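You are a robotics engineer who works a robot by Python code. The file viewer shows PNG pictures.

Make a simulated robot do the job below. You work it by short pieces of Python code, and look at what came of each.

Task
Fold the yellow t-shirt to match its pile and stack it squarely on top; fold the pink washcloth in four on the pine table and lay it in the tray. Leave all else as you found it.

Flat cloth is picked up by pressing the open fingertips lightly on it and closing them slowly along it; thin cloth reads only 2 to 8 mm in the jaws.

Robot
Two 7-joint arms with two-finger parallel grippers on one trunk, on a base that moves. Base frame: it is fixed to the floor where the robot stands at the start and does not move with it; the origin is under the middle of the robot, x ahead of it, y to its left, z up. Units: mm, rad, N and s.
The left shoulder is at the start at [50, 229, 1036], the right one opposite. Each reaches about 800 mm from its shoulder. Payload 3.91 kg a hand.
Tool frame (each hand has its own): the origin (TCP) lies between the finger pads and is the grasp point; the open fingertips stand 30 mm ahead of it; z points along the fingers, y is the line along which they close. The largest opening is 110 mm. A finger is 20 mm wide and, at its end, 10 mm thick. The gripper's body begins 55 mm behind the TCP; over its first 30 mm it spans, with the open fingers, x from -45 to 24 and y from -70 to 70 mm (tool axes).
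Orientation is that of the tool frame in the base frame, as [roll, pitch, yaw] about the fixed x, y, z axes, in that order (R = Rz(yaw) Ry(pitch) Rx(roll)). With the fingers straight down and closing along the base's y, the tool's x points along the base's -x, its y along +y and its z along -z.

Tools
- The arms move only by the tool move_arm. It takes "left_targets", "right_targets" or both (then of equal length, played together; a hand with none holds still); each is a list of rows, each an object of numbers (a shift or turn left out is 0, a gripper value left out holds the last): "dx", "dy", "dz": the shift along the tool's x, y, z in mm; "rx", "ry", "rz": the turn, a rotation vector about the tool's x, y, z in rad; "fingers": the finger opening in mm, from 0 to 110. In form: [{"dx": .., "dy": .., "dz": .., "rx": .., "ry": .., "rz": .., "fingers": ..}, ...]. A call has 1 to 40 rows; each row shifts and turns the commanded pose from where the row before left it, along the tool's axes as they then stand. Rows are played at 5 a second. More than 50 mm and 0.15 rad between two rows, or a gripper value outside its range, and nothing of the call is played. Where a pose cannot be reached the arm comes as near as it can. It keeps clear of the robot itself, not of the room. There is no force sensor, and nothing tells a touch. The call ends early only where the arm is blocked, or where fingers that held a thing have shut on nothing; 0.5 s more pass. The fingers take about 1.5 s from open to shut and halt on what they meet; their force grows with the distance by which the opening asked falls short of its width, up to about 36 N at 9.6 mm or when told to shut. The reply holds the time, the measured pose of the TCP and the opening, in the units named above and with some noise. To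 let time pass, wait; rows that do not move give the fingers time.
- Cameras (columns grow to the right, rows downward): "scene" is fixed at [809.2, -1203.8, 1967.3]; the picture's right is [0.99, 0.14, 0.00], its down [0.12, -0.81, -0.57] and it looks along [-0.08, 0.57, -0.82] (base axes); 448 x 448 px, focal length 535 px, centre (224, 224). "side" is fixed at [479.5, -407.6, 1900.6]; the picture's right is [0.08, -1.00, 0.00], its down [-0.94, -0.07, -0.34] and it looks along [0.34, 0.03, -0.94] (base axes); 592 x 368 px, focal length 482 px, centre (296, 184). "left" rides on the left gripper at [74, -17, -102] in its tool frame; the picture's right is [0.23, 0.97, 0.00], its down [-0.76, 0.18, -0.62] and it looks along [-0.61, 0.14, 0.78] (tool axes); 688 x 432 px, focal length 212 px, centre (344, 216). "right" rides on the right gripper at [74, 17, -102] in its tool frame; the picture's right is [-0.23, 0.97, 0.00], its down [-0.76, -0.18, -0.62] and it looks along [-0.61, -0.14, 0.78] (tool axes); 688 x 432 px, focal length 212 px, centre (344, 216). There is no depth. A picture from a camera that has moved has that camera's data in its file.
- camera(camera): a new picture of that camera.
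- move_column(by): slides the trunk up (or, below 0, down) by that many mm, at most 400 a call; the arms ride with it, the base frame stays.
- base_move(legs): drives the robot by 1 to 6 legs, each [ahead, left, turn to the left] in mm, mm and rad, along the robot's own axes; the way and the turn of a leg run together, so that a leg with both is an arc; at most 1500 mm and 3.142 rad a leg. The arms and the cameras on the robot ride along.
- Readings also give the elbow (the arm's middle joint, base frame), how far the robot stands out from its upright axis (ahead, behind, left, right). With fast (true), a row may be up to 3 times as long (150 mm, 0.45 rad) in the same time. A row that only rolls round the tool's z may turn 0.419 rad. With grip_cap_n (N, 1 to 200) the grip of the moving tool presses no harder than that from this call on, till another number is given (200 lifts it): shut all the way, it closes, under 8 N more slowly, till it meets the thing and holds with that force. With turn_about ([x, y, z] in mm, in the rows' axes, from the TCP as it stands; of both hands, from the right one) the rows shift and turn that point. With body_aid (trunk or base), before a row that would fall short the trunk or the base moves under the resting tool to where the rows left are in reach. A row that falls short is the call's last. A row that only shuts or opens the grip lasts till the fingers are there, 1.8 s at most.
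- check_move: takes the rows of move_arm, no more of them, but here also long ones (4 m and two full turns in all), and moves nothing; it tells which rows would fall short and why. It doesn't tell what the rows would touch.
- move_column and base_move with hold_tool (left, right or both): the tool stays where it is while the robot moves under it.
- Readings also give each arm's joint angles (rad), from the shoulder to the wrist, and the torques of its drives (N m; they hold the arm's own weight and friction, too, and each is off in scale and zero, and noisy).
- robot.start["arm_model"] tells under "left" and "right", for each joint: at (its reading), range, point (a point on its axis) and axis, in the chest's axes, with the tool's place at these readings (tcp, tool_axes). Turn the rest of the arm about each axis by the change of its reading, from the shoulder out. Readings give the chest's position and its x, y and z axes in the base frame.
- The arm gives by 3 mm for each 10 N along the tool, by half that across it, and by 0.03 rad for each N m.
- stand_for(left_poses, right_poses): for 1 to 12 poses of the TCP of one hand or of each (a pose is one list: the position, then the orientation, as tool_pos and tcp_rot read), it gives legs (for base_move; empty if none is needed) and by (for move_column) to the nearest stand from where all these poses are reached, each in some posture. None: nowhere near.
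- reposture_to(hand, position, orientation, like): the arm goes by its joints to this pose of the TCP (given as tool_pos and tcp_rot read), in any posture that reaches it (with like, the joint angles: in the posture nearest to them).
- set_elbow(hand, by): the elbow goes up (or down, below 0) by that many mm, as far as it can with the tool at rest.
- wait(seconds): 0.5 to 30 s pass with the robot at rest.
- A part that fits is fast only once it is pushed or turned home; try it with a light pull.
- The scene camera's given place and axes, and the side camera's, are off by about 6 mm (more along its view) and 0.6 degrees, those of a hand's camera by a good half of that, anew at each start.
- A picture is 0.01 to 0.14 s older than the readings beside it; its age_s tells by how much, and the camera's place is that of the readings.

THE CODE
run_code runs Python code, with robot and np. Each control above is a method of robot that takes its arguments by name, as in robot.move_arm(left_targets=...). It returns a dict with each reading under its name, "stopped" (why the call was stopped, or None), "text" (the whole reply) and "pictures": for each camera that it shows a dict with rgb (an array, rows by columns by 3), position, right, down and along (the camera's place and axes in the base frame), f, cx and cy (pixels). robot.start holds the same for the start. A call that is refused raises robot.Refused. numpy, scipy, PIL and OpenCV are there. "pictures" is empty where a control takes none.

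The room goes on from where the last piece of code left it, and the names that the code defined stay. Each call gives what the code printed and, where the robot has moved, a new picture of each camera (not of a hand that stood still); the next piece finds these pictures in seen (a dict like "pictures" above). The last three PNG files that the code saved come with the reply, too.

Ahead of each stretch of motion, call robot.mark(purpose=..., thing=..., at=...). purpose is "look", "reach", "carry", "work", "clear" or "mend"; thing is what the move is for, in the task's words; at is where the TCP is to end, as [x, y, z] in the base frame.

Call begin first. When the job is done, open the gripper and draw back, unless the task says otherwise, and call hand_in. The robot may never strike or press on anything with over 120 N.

Request:
begin()

```text
The code runs in /workdir/runs/start0.
clock: 0.0
left_tool_pos: [395.3, 134.1, 949.8]
left_tcp_rot: [3.138, 0.005, -3.142]
left_width: 110.0
left_joint angles: [1.784, 0.696, -1.477, 1.963, -1.335, 1.721, -1.852]
left_joint torques: [12.61, -0.13, 5.93, -0.55, -0.03, 0.02, 0.02]
left_elbow: [294.0, 413.0, 1090.9]
right_tool_pos: [379.6, -176.6, 975.6]
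right_tcp_rot: [-3.138, 0.002, 3.133]
right_width: 110.0
right_joint angles: [1.979, 0.84, -1.611, 2.023, -1.211, 1.689, -1.932]
right_joint torques: [9.96, -0.08, 4.29, -2.88, -0.08, 0.24, -0.16]
right_elbow: [254.0, -446.0, 1124.1]
trunk travel left (down, up): [-256.0, 247.0]
robot x, y, heading: [-2.0, -2.5, -0.0]
stands out: [440.0, 300.0, 470.0, 510.0]
chest position: [0.1, 0.2, 1036.0]
chest axes: [[1.0, 0.0, 0.0], [0.0, 1.0, 0.0], [0.0, 0.0, 1.0]]
at 0 s; pictures: scene, right, left, side
```

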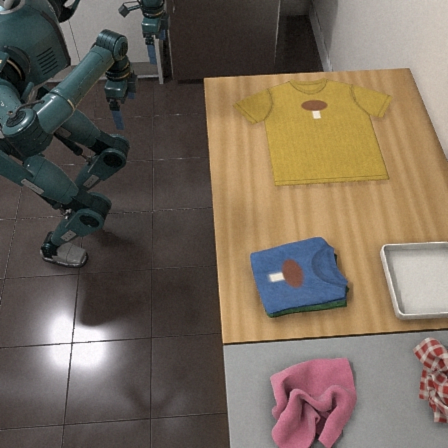

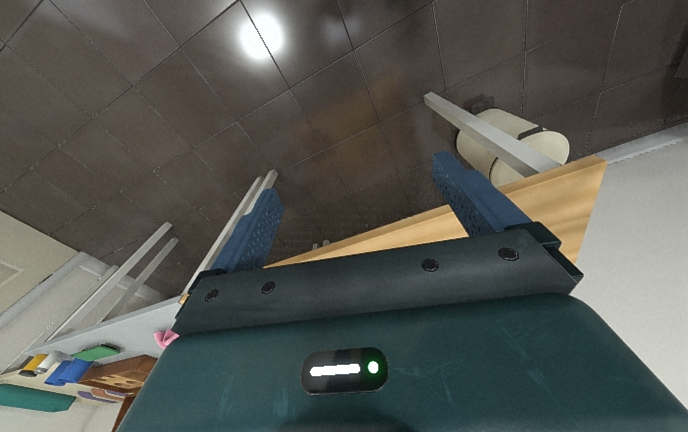

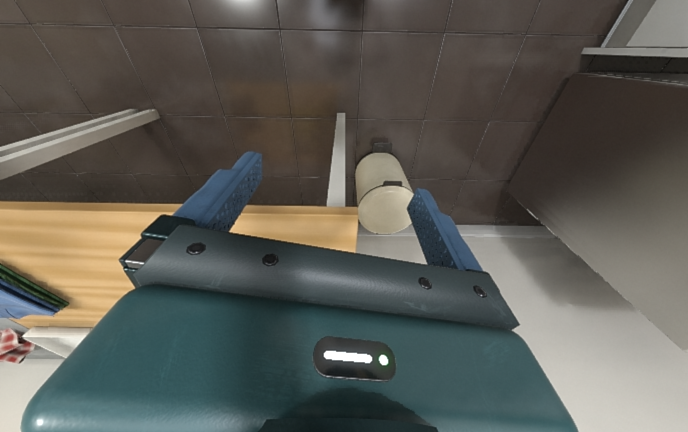

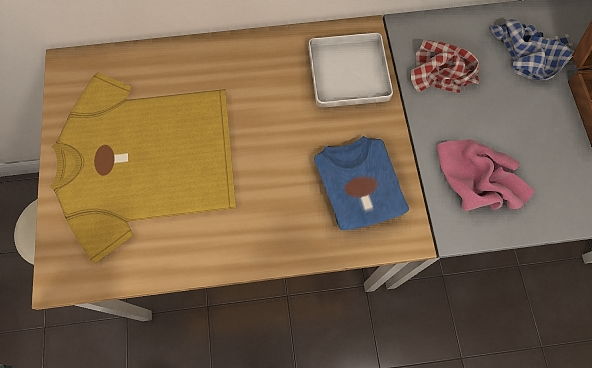

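```python
import numpy as np, cv2
from PIL import Image
print(robot.start.keys())
print(robot.start['arm_model'])
P=robot.start['pictures']
for k,v in P.items():
    print(k,{kk:vv for kk,vv in v.items() if kk!='rgb'})
def save(pic,name,box=None,s=3):
    im=Image.fromarray(np.asarray(pic['rgb']).astype(np.uint8))
    if box: im=im.crop(box)
    im=im.resize((int(im.width*s),int(im.height*s)),Image.LANCZOS)
    im.save(name)
save(P['side'],'side.png',None,3)
save(P['scene'],'scene.png',None,3)
```

```text
dict_keys(['stopped', 'text', 'clock', 'left_tool_pos', 'left_tcp_rot', 'left_width', 'left_joint angles', 'left_joint torques', 'left_elbow', 'right_tool_pos', 'right_tcp_rot', 'right_width', 'right_joint angles', 'right_joint torques', 'right_elbow', 'trunk travel left (down, up)', 'robot x, y, heading', 'stands out', 'chest position', 'chest axes', 'pictures', 'arm_model'])
{'left': {'at': [1.78285, 0.69726, -1.47637, 1.96384, -1.3357, 1.72055, -1.8511], 'range': [[-1.15192, 2.96706], [-0.40143, 2.56563], [-2.56563, 2.56563], [0.03491, 2.51327], [-2.86234, 2.86234], [-2.00713, 2.00713], [-3.00197, 3.00197]], 'point': [[50.0, 164.6, 0.0], [50.0, 229.0, 0.0], [119.7, 288.7, 15.0], [294.4, 412.8, 54.6], [339.0, 327.5, 73.4], [394.5, 133.5, 103.6], [394.8, 133.7, 48.6]], 'axis': [[0.0, -1.0, 0.0], [-0.2105, 0.0, 0.9776], [-0.7494, -0.6421, -0.1614], [0.2687, -0.0722, -0.9605], [-0.272, 0.9509, -0.1476], [0.9612, 0.2758, 0.0056], [-0.005, -0.0032, 1.0]], 'slides': [False, False, False, False, False, False, False], 'tcp': [395.4, 134.1, -86.4], 'tool_axes': [[-1.0, 0.0008, -0.005], [0.0008, 1.0, 0.0032], [0.005, 0.0032, -1.0]]}, 'right': {'at': [1.97973, 0.83968, -1.61129, 2.02371, -1.21178, 1.68913, -1.9326], 'range': [[-1.15192, 2.96706], [-0.40143, 2.56563], [-2.56563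, 2.56563], [0.03491, 2.51327], [-2.86234, 2.86234], [-2.00713, 2.00713], [-3.00197, 3.00197]], 'point': [[50.0, -164.6, 0.0], [50.0, -229.0, 0.0], [107.0, -298.2, 24.7], [253.9, -446.4, 87.5], [305.6, -365.1, 105.7], [379.0, -176.3, 129.5], [379.2, -176.5, 74.5]], 'axis': [[0.0, -1.0, 0.0], [0.3977, 0.0, -0.9175], [0.6126, -0.7445, 0.2655], [-0.3698, 0.027, 0.9287], [0.3601, 0.9256, 0.1165], [-0.9318, 0.3629, -0.0032], [0.0024, -0.0026, -1.0]], 'slides': [False, False, False, False, False, False, False], 'tcp': [379.5, -176.8, -60.5], 'tool_axes': [[-1.0, 0.0096, -0.0024], [0.0096, 1.0, -0.0026], [0.0024, -0.0026, -1.0]]}}
scene {'position': array([  809.2, -1203.8,  1967.3]), 'right': array([0.9895, 0.1446, 0.    ]), 'down': array([ 0.1185, -0.8106, -0.5735]), 'along': array([-0.0829,  0.5674, -0.8192]), 'f': 535.1, 'cx': 224.0, 'cy': 224.0, 'age_s': 0.063}
right {'position': array([ 305.6, -158.7, 1076.6]), 'right': array([ 0.2367,  0.9716, -0.0024]), 'down': array([ 0.7584, -0.1832,  0.6256]), 'along': array([ 0.6074, -0.1499, -0.7802]), 'f': 211.8, 'cx': 344.0, 'cy': 216.0, 'age_s': 0.032}
left {'position': array([ 321.2,  116.4, 1050.4]), 'right': array([-0.2263,  0.974 ,  0.0015]), 'down': array([0.7586, 0.1754, 0.6274]), 'along': array([ 0.6109,  0.1431, -0.7787]), 'f': 211.8, 'cx': 344.0, 'cy': 216.0, 'age_s': 0.021}
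side {'position': array([ 479.5, -407.6, 1900.6]), 'right': array([ 0.0794, -0.9968,  0.    ]), 'down': array([-0.9377, -0.0747, -0.3393]), 'along': array([ 0.3382,  0.0269, -0.9407]), 'f': 482.0, 'cx': 296.0, 'cy': 184.0, 'age_s': 0.052}
at 0 s; pictures: side.png, scene.png
```

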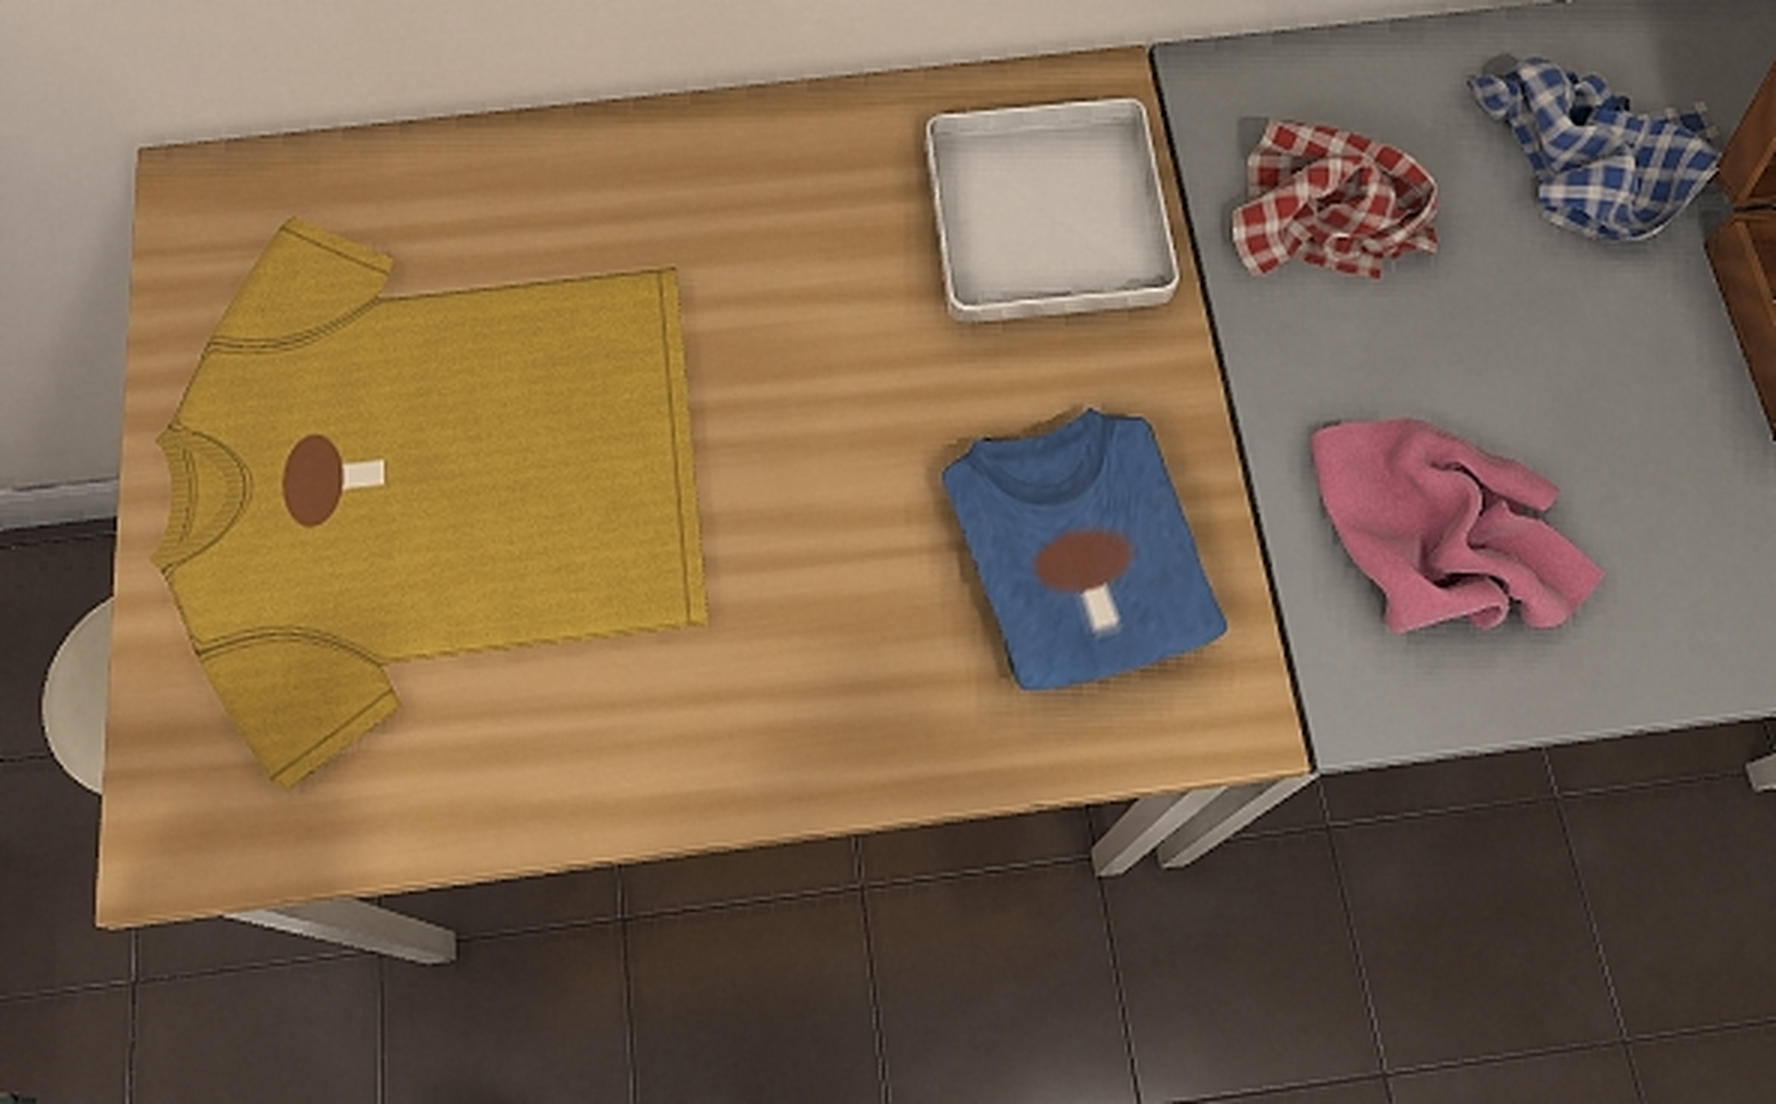

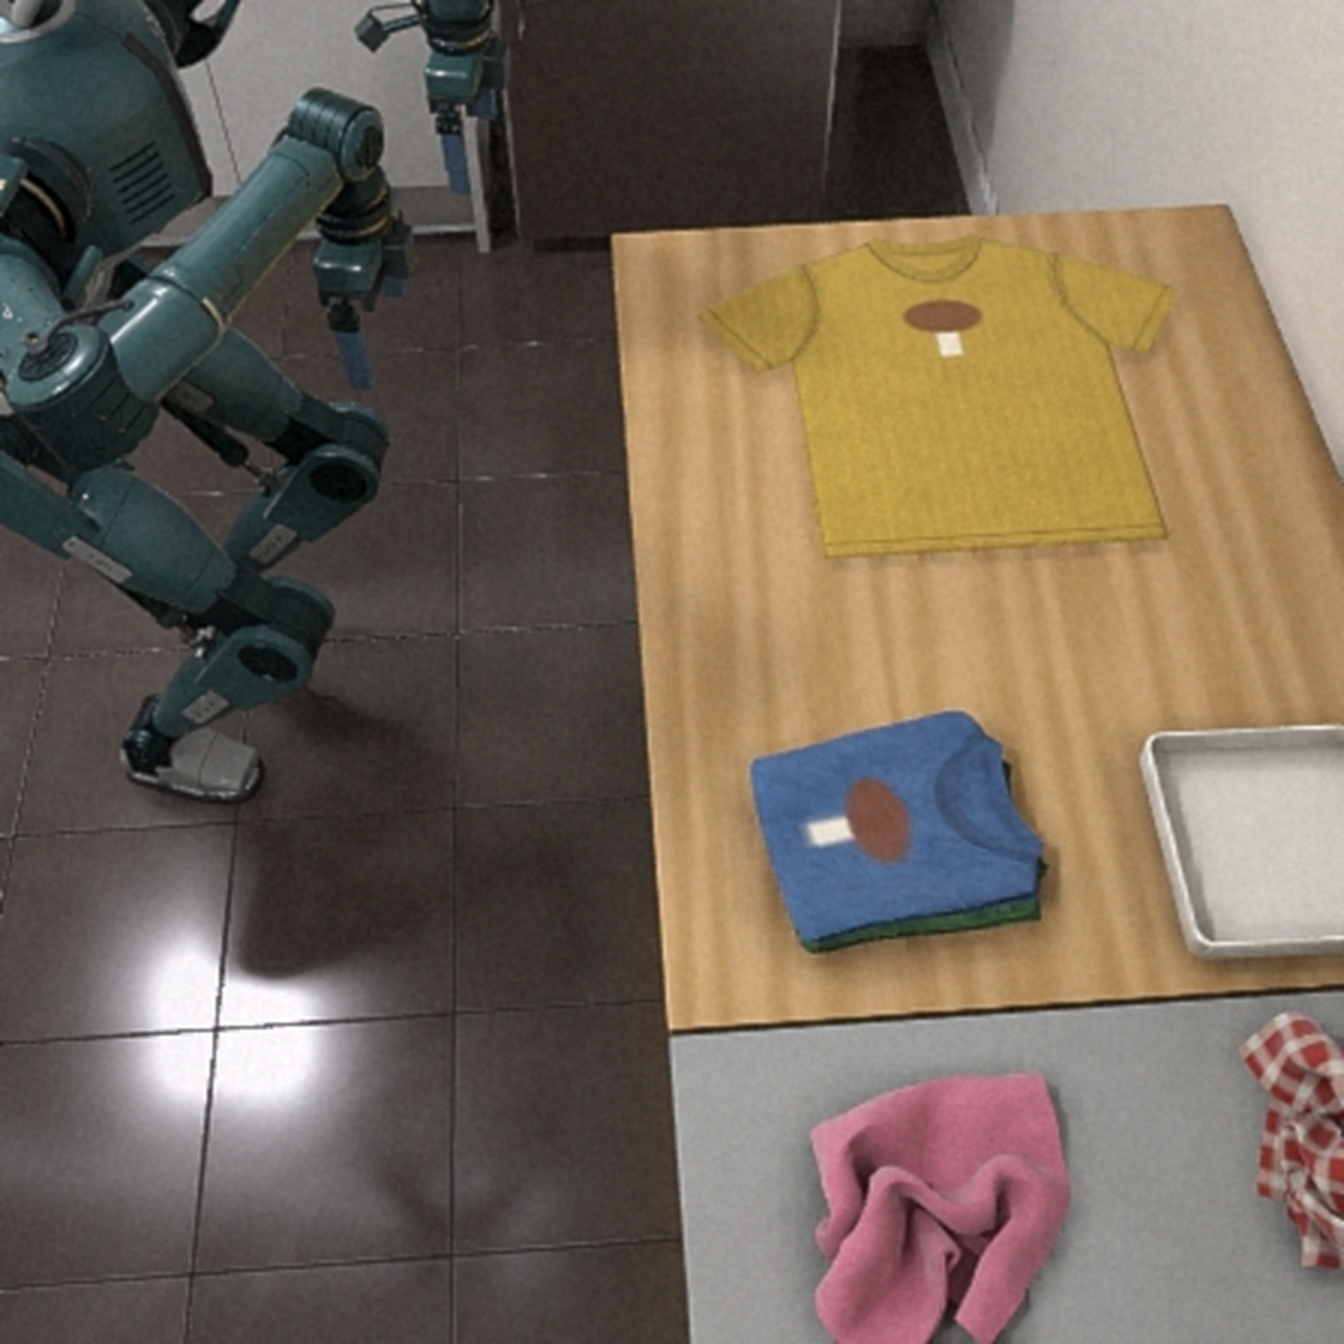

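```python
def ray(pic,u,v):
    d=pic['along']+pic['right']*(u-pic['cx'])/pic['f']+pic['down']*(v-pic['cy'])/pic['f']
    return np.array(pic['position'],float),d/np.linalg.norm(d)
def onz(pic,u,v,z):
    o,d=ray(pic,u,v); return o+d*(z-o[2])/d[2]
def tri(obs):
    A=np.zeros((3,3));b=np.zeros(3);R=[]
    for pic,u,v in obs:
        o,d=ray(pic,u,v);M=np.eye(3)-np.outer(d,d);A+=M;b+=M@o;R.append((o,M))
    p=np.linalg.solve(A,b)
    return p,[round(float(np.linalg.norm(M@(p-o))),1) for o,M in R]
def proj(pic,p):
    q=np.asarray(p,float)-pic['position']
    z=q@pic['along']
    return np.stack([pic['cx']+pic['f']*(q@pic['right'])/z,pic['cy']+pic['f']*(q@pic['down'])/z],-1)
np.set_printoptions(precision=1,suppress=True)
pairs={'table near-left':((97,926),(612,235)),'table far-left':((139,149),(1227,205)),'table near-right':((1311,771),(669,1030)),
'hem near':((708,626),(826,556)),'hem far':((677,267),(1168,538)),'sleeve near tip':((288,791),(699,316)),'sleeve near low':((401,705),(759,372)),
'sleeve far tip':((293,217),(1177,289)),'sleeve far low':((394,259),(1148,350)),'mush stem':((363,474),(949,344)),'mush':((313,480),(942,316)),
'pile mush':((1084,560),(877,820)),'pile stem':((1100,610),(827,832)),'pile c1':((1022,688),(752,765)),'pile c2':((1226,632),(806,940)),'pink c':((1313,432),(1044,1075)),
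'tray':((955,308),(1150,738)),'tray2':((1176,287),(1203,945)),'neck near':((151,560),(872,238)),'neck far':((156,437),(979,235))}
for k,(a,b) in pairs.items():
    print(k,*tri([(P['side'],a[0]/3,a[1]/3),(P['scene'],b[0]/3,b[1]/3)]))
save(P['side'],'a.png',(290,110,440,250),8)
save(P['scene'],'b.png',(230,215,380,335),8)
save(P['side'],'c.png',(420,120,550,230),8)
```

```text
table near-left [536.9 193.5 783.1] [0.7, 0.7]
table far-left [1213.2  333.1  791. ] [1.3, 1.3]
table near-right [ 732.1 -719.2  775.4] [4.0, 4.0]
hem near [ 810.4 -234.3  785.2] [4.7, 4.7]
hem far [1131.8 -168.8  790.6] [2.4, 2.4]
sleeve near tip [649.5  71.4 788.4] [2.5, 2.5]
sleeve near low [722.6  -3.2 789.7] [1.8, 1.8]
sleeve far tip [1149.9  174.5  798.9] [2.2, 2.2]
sleeve far low [1117.2   78.6  796.3] [2.9, 2.9]
mush stem [914.6  66.5 789.5] [1.6, 1.6]
mush [905.3 106.1 791.2] [1.5, 1.5]
pile mush [ 878.  -531.3  816.9] [3.3, 3.3]
pile stem [ 838.6 -545.9  812.5] [3.2, 3.2]
pile c1 [ 770.7 -488.1  809. ] [2.5, 2.5]
pile c2 [ 829.8 -644.8  811.4] [4.4, 4.4]
pink c [1018.9 -721.7  792.1] [5.6, 5.6]
tray [1102.3 -414.1  809.4] [4.8, 4.8]
tray2 [1139.2 -602.7  807.4] [5.0, 5.0]
neck near [824.  222.  790.4] [0.0, 0.0]
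neck far [939.3 253.3 780.4] [3.0, 3.0]
at 0 s; pictures: a.png, b.png, c.png
```

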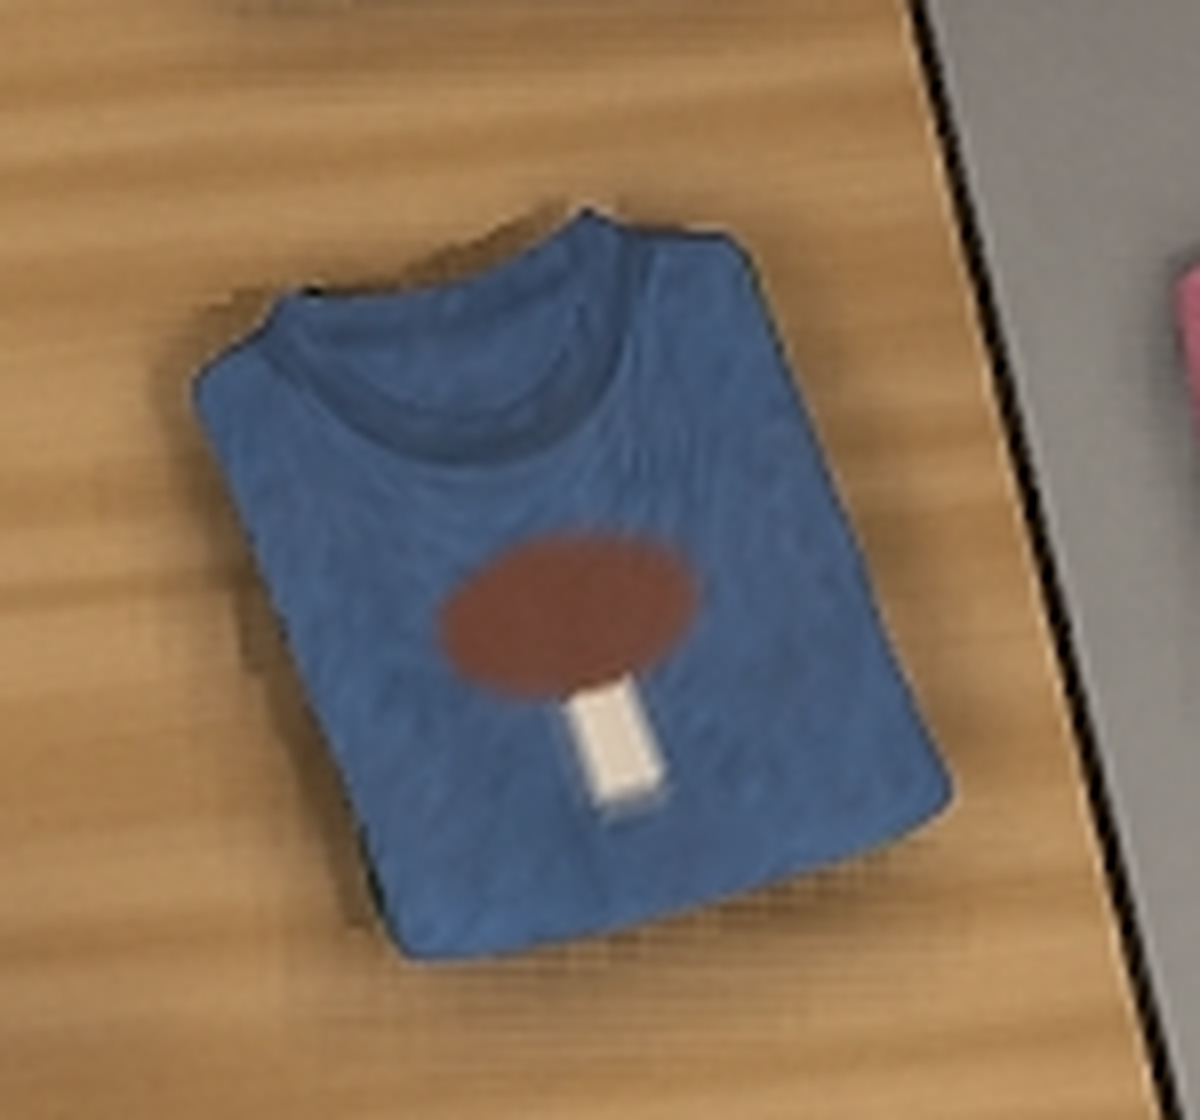

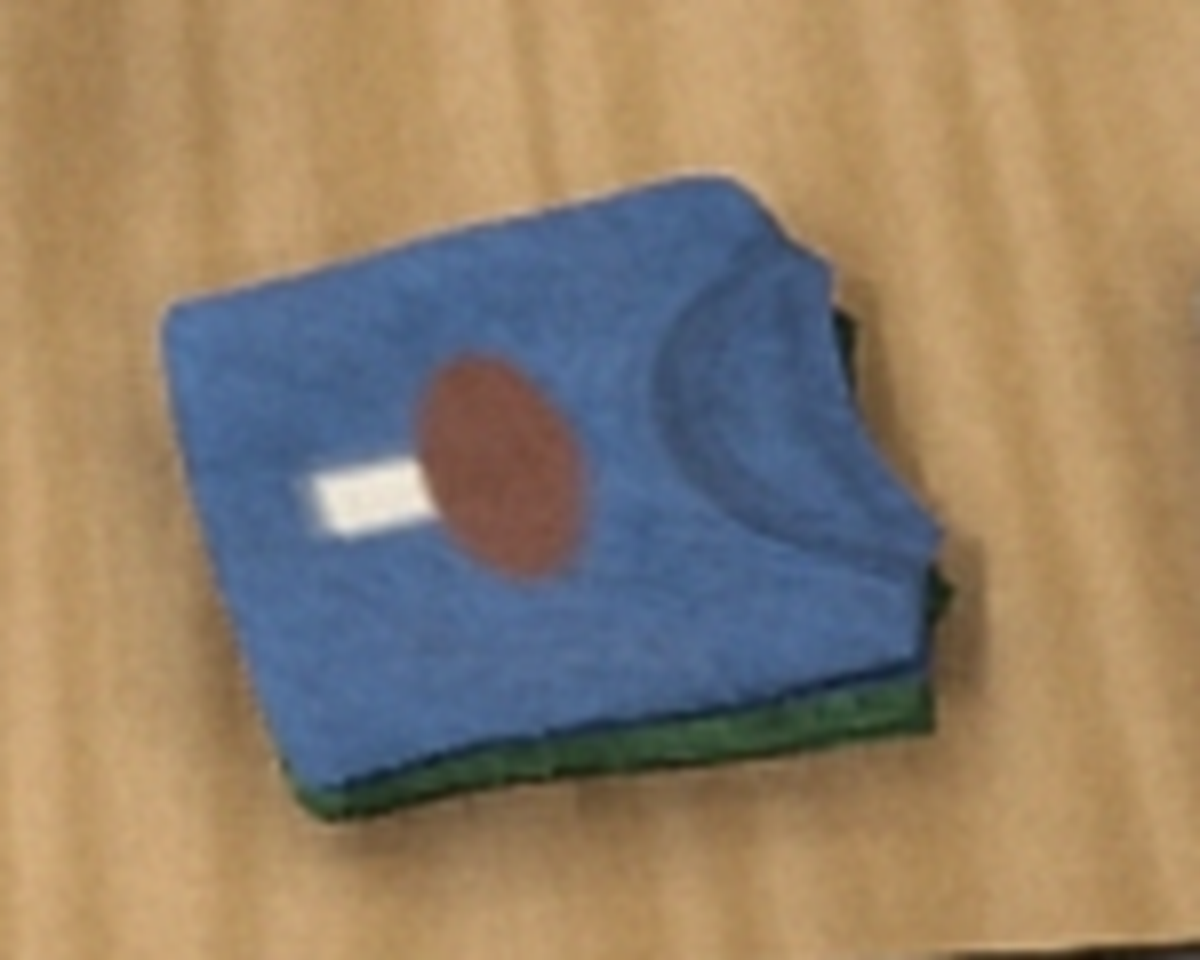

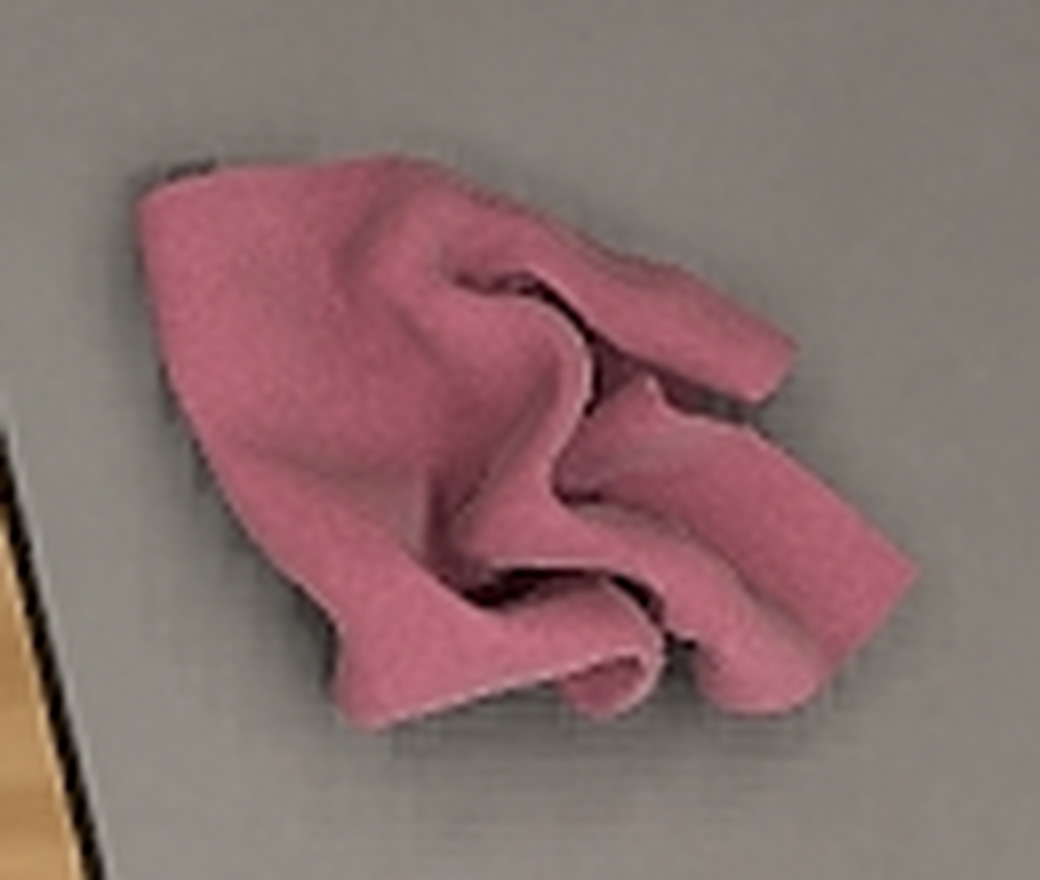

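```python
TH=np.deg2rad(11.8)
O=np.array([537,193.5])
U=np.array([np.cos(TH),np.sin(TH)]);W=np.array([-np.sin(TH),np.cos(TH)])
def T2B(u,w,z=0): 
    p=O+U*u+W*w; return np.array([p[0],p[1],z])
def B2T(p):
    q=np.asarray(p)[:2]-O; return np.array([q@U,q@W,p[2] if len(p)>2 else 0])
def top(pic,z,ur=(-50,750),wr=(-1250,50),s=1.3,name=None,grid=50,pts=None):
    us=np.arange(ur[1],ur[0],-1/s);ws=np.arange(wr[1],wr[0],-1/s)
    UU,WW=np.meshgrid(us,ws,indexing='ij')
    p=np.stack([O[0]+U[0]*UU+W[0]*WW,O[1]+U[1]*UU+W[1]*WW,np.full_like(UU,z)],-1)
    uv=proj(pic,p).astype(np.float32)
    behind=((p-pic['position'])@pic['along'])<5
    uv[behind]=-100
    im=cv2.remap(np.ascontiguousarray(pic['rgb']).astype(np.uint8),uv[...,0]-0.5,uv[...,1]-0.5,cv2.INTER_CUBIC)
    if grid:
        ov=im.copy()
        for u in range(int(np.ceil(ur[0]/grid))*grid,int(ur[1])+1,grid):
            y=int(round((ur[1]-u)*s));cv2.line(ov,(0,y),(im.shape[1],y),(255,255,255),1)
        for w in range(int(np.ceil(wr[0]/grid))*grid,int(wr[1])+1,grid):
            x=int(round((wr[1]-w)*s));cv2.line(ov,(x,0),(x,im.shape[0]),(255,255,255),1)
        im=cv2.addWeighted(im,0.75,ov,0.25,0)
        for u in range(int(np.ceil(ur[0]/grid))*grid,int(ur[1])+1,grid):
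            y=int(round((ur[1]-u)*s));cv2.putText(im,str(u),(2,y-2),0,0.42,(0,255,255),1)
        for w in range(int(np.ceil(wr[0]/grid))*grid,int(wr[1])+1,grid):
            x=int(round((wr[1]-w)*s));cv2.putText(im,str(w),(x+2,12),0,0.42,(0,255,255),1)
    if pts is not None:
        for q in pts: cv2.circle(im,(int(round((wr[1]-q[1])*s)),int(round((ur[1]-q[0])*s))),4,(255,0,0),1)
    if name: Image.fromarray(im).save(name)
    return im
_=top(P['side'],787,name='a.png')
_=top(P['scene'],787,name='b.png')
for k,(a,b) in pairs.items():
    p=tri([(P['side'],a[0]/3,a[1]/3),(P['scene'],b[0]/3,b[1]/3)])[0]
    print(k,B2T(p))
```

```text
table near-left [ -0.1   0.  783.1]
table far-left [690.5  -1.7 791. ]
table near-right [   4.4 -933.4  775.4]
hem near [ 180.1 -474.7  785.2]
hem far [ 508.2 -476.3  790.6]
sleeve near tip [  85.1 -142.5  788.4]
sleeve near low [ 141.5 -230.5  789.7]
sleeve far tip [ 596.1 -143.9  798.9]
sleeve far low [ 544.4 -231.1  796.3]
mush stem [ 343.7 -201.6  789.5]
mush [ 342.6 -160.9  791.2]
pile mush [ 185.5 -779.3  816.9]
pile stem [ 144.  -785.4  812.5]
pile c1 [  89.4 -715.   809. ]
pile c2 [ 115.2 -880.5  811.4]
pink c [ 284.6 -994.4  792.1]
tray [ 429.1 -710.4  809.4]
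tray2 [ 426.7 -902.5  807.4]
neck near [286.8 -30.8 790.4]
neck far [406.  -23.7 780.4]
at 0 s; pictures: a.png, b.png
```

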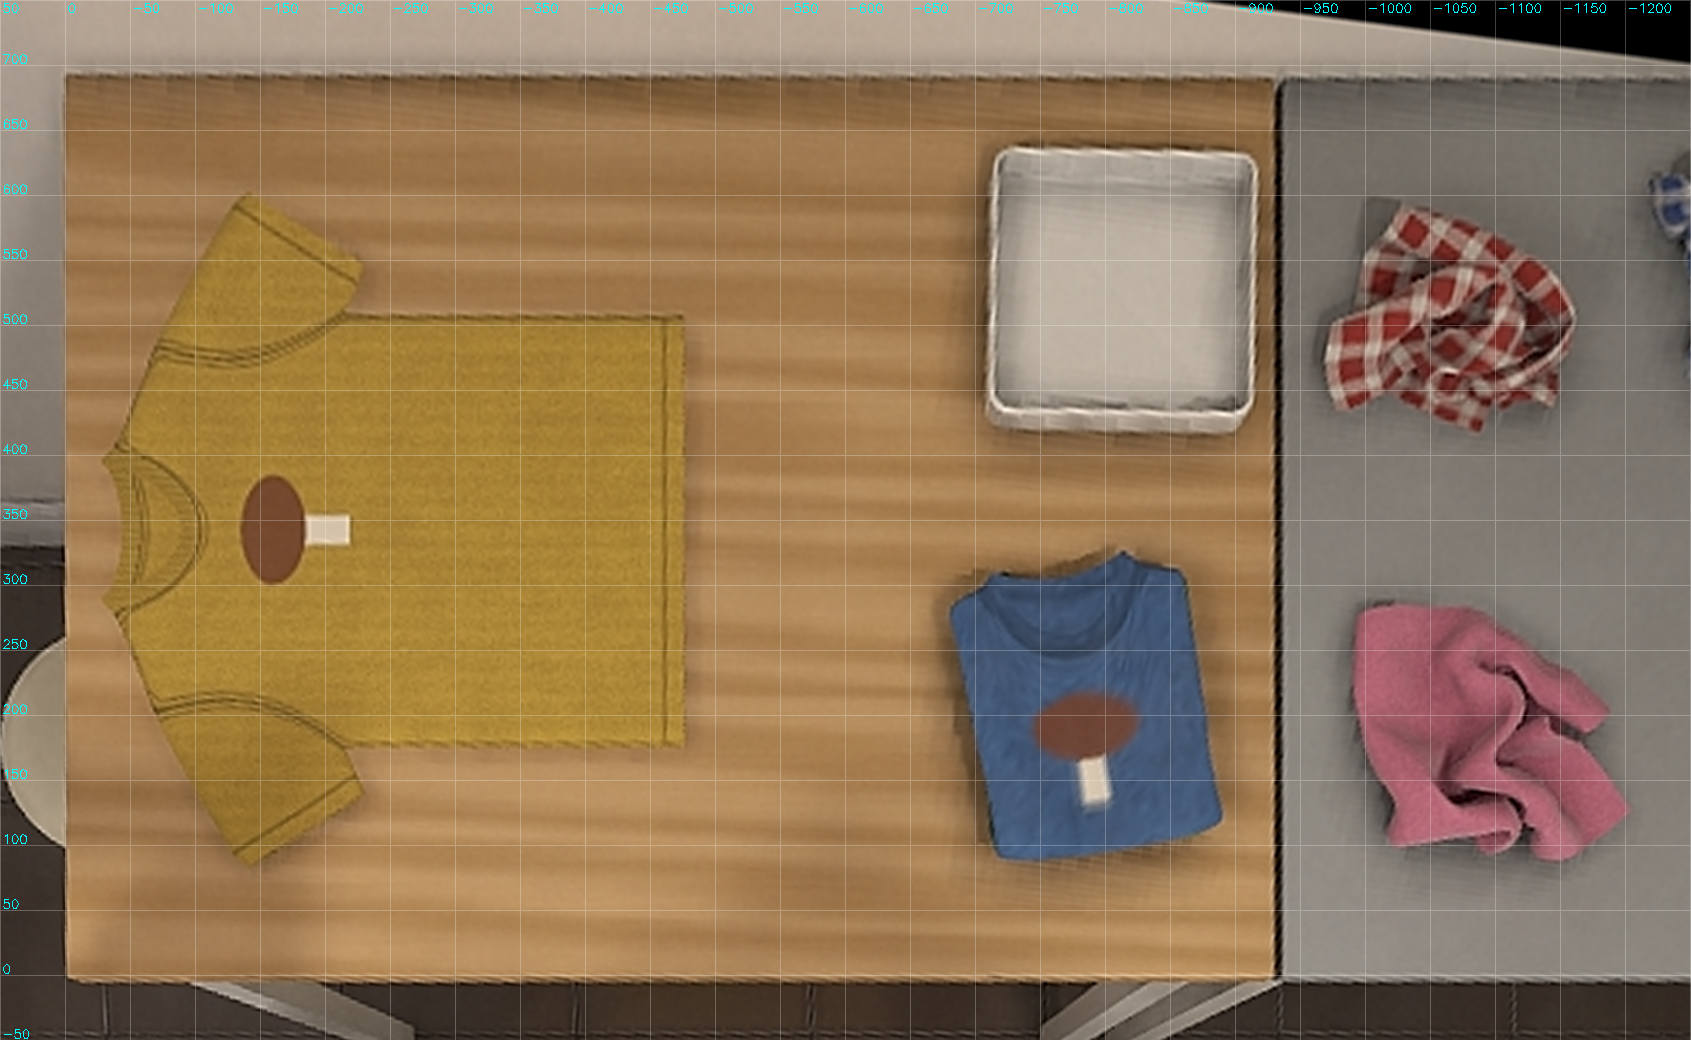

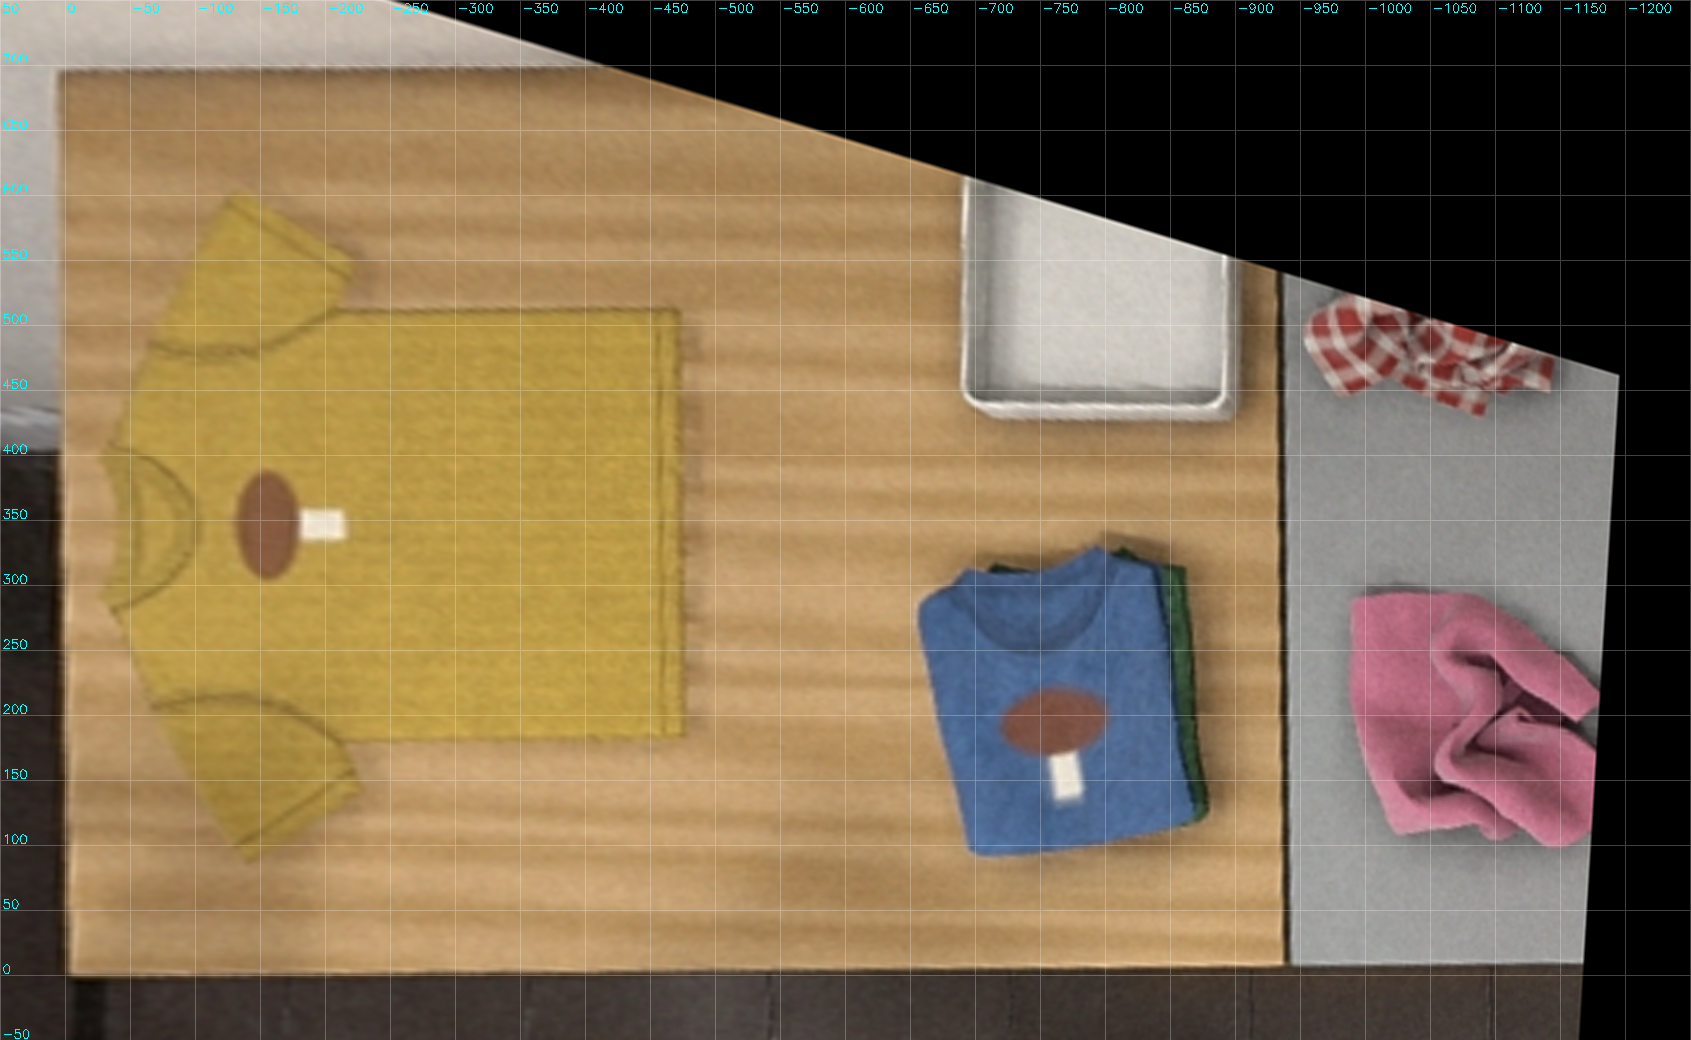

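```python
from scipy.spatial.transform import Rotation as Rot, Slerp
from scipy.optimize import least_squares
AM=robot.start['arm_model']
def fk(h,q):
    m=AM[h];R=np.eye(3);t=np.zeros(3);pts=[]
    for i in range(7):
        a=np.array(m['axis'][i]);a=a/np.linalg.norm(a);p=np.array(m['point'][i])
        pts.append(R@p+t)
        Ri=Rot.from_rotvec(a*(q[i]-m['at'][i])).as_matrix()
        t=t+R@(p-Ri@p);R=R@Ri
    return R@np.array(m['tcp'])+t, R@np.array(m['tool_axes']).T, np.array(pts)
def Rt(yaw=0,tilt=(0,0)):
    # fingers down; yaw relative to the table frame; tilt = lean of the finger direction toward (+u,+w), rad
    R0=Rot.from_euler('z',TH+yaw).as_matrix()@np.diag([-1,1,-1.])
    d=np.array([*(U*tilt[0]+W*tilt[1]),0.]);n=np.linalg.norm(d)
    if n>1e-9:
        ax=np.cross([0,0,-1.],d/n);R0=Rot.from_rotvec(ax*n).as_matrix()@R0
    return R0
def pose(p,R): return list(map(float,p))+list(map(float,Rot.from_matrix(R).as_euler('xyz')))
# body points
for nm,(u,v),y in [('rknee',(333,615),-130),('lknee',(389,440),130),('chest',(212,190),0),('rtoe',(264,775),-130)]:
    o,d=ray(P['scene'],u/3,v/3);print(nm,o+d*(y-o[1])/d[1])
for uu in (350,450,500,550,600):
    print(uu,robot.stand_for(left_poses=[pose(T2B(uu,-65,815),Rt(0))],right_poses=[pose(T2B(uu,-465,815),Rt(0))]))
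save(P['left'],'a.png',None,2);save(P['right'],'b.png',None,2)
save(P['side'],'c.png',(30,110,160,240),8)
```

```text
rknee [ 247.2 -130.   450.8]
lknee [253.7 130.  477.1]
chest [180.2   0.  954.9]
rtoe [  76.1 -130.    46.9]
350 {'stopped': None, 'text': 'legs: [[450.0, -225.0, 0.0], [0.0, 0.0, 0.262]]\nby: 0.0', 'legs': [[450.0, -225.0, 0.0], [0.0, 0.0, 0.262]], 'by': 0.0, 'pictures': {}}
450 {'stopped': None, 'text': 'legs: None\nby: None', 'legs': None, 'by': None, 'pictures': {}}
500 {'stopped': None, 'text': 'legs: None\nby: None', 'legs': None, 'by': None, 'pictures': {}}
550 {'stopped': None, 'text': 'legs: None\nby: None', 'legs': None, 'by': None, 'pictures': {}}
600 {'stopped': None, 'text': 'legs: None\nby: None', 'legs': None, 'by': None, 'pictures': {}}
at 0 s; pictures: scene, side, a.png, b.png, c.png
```

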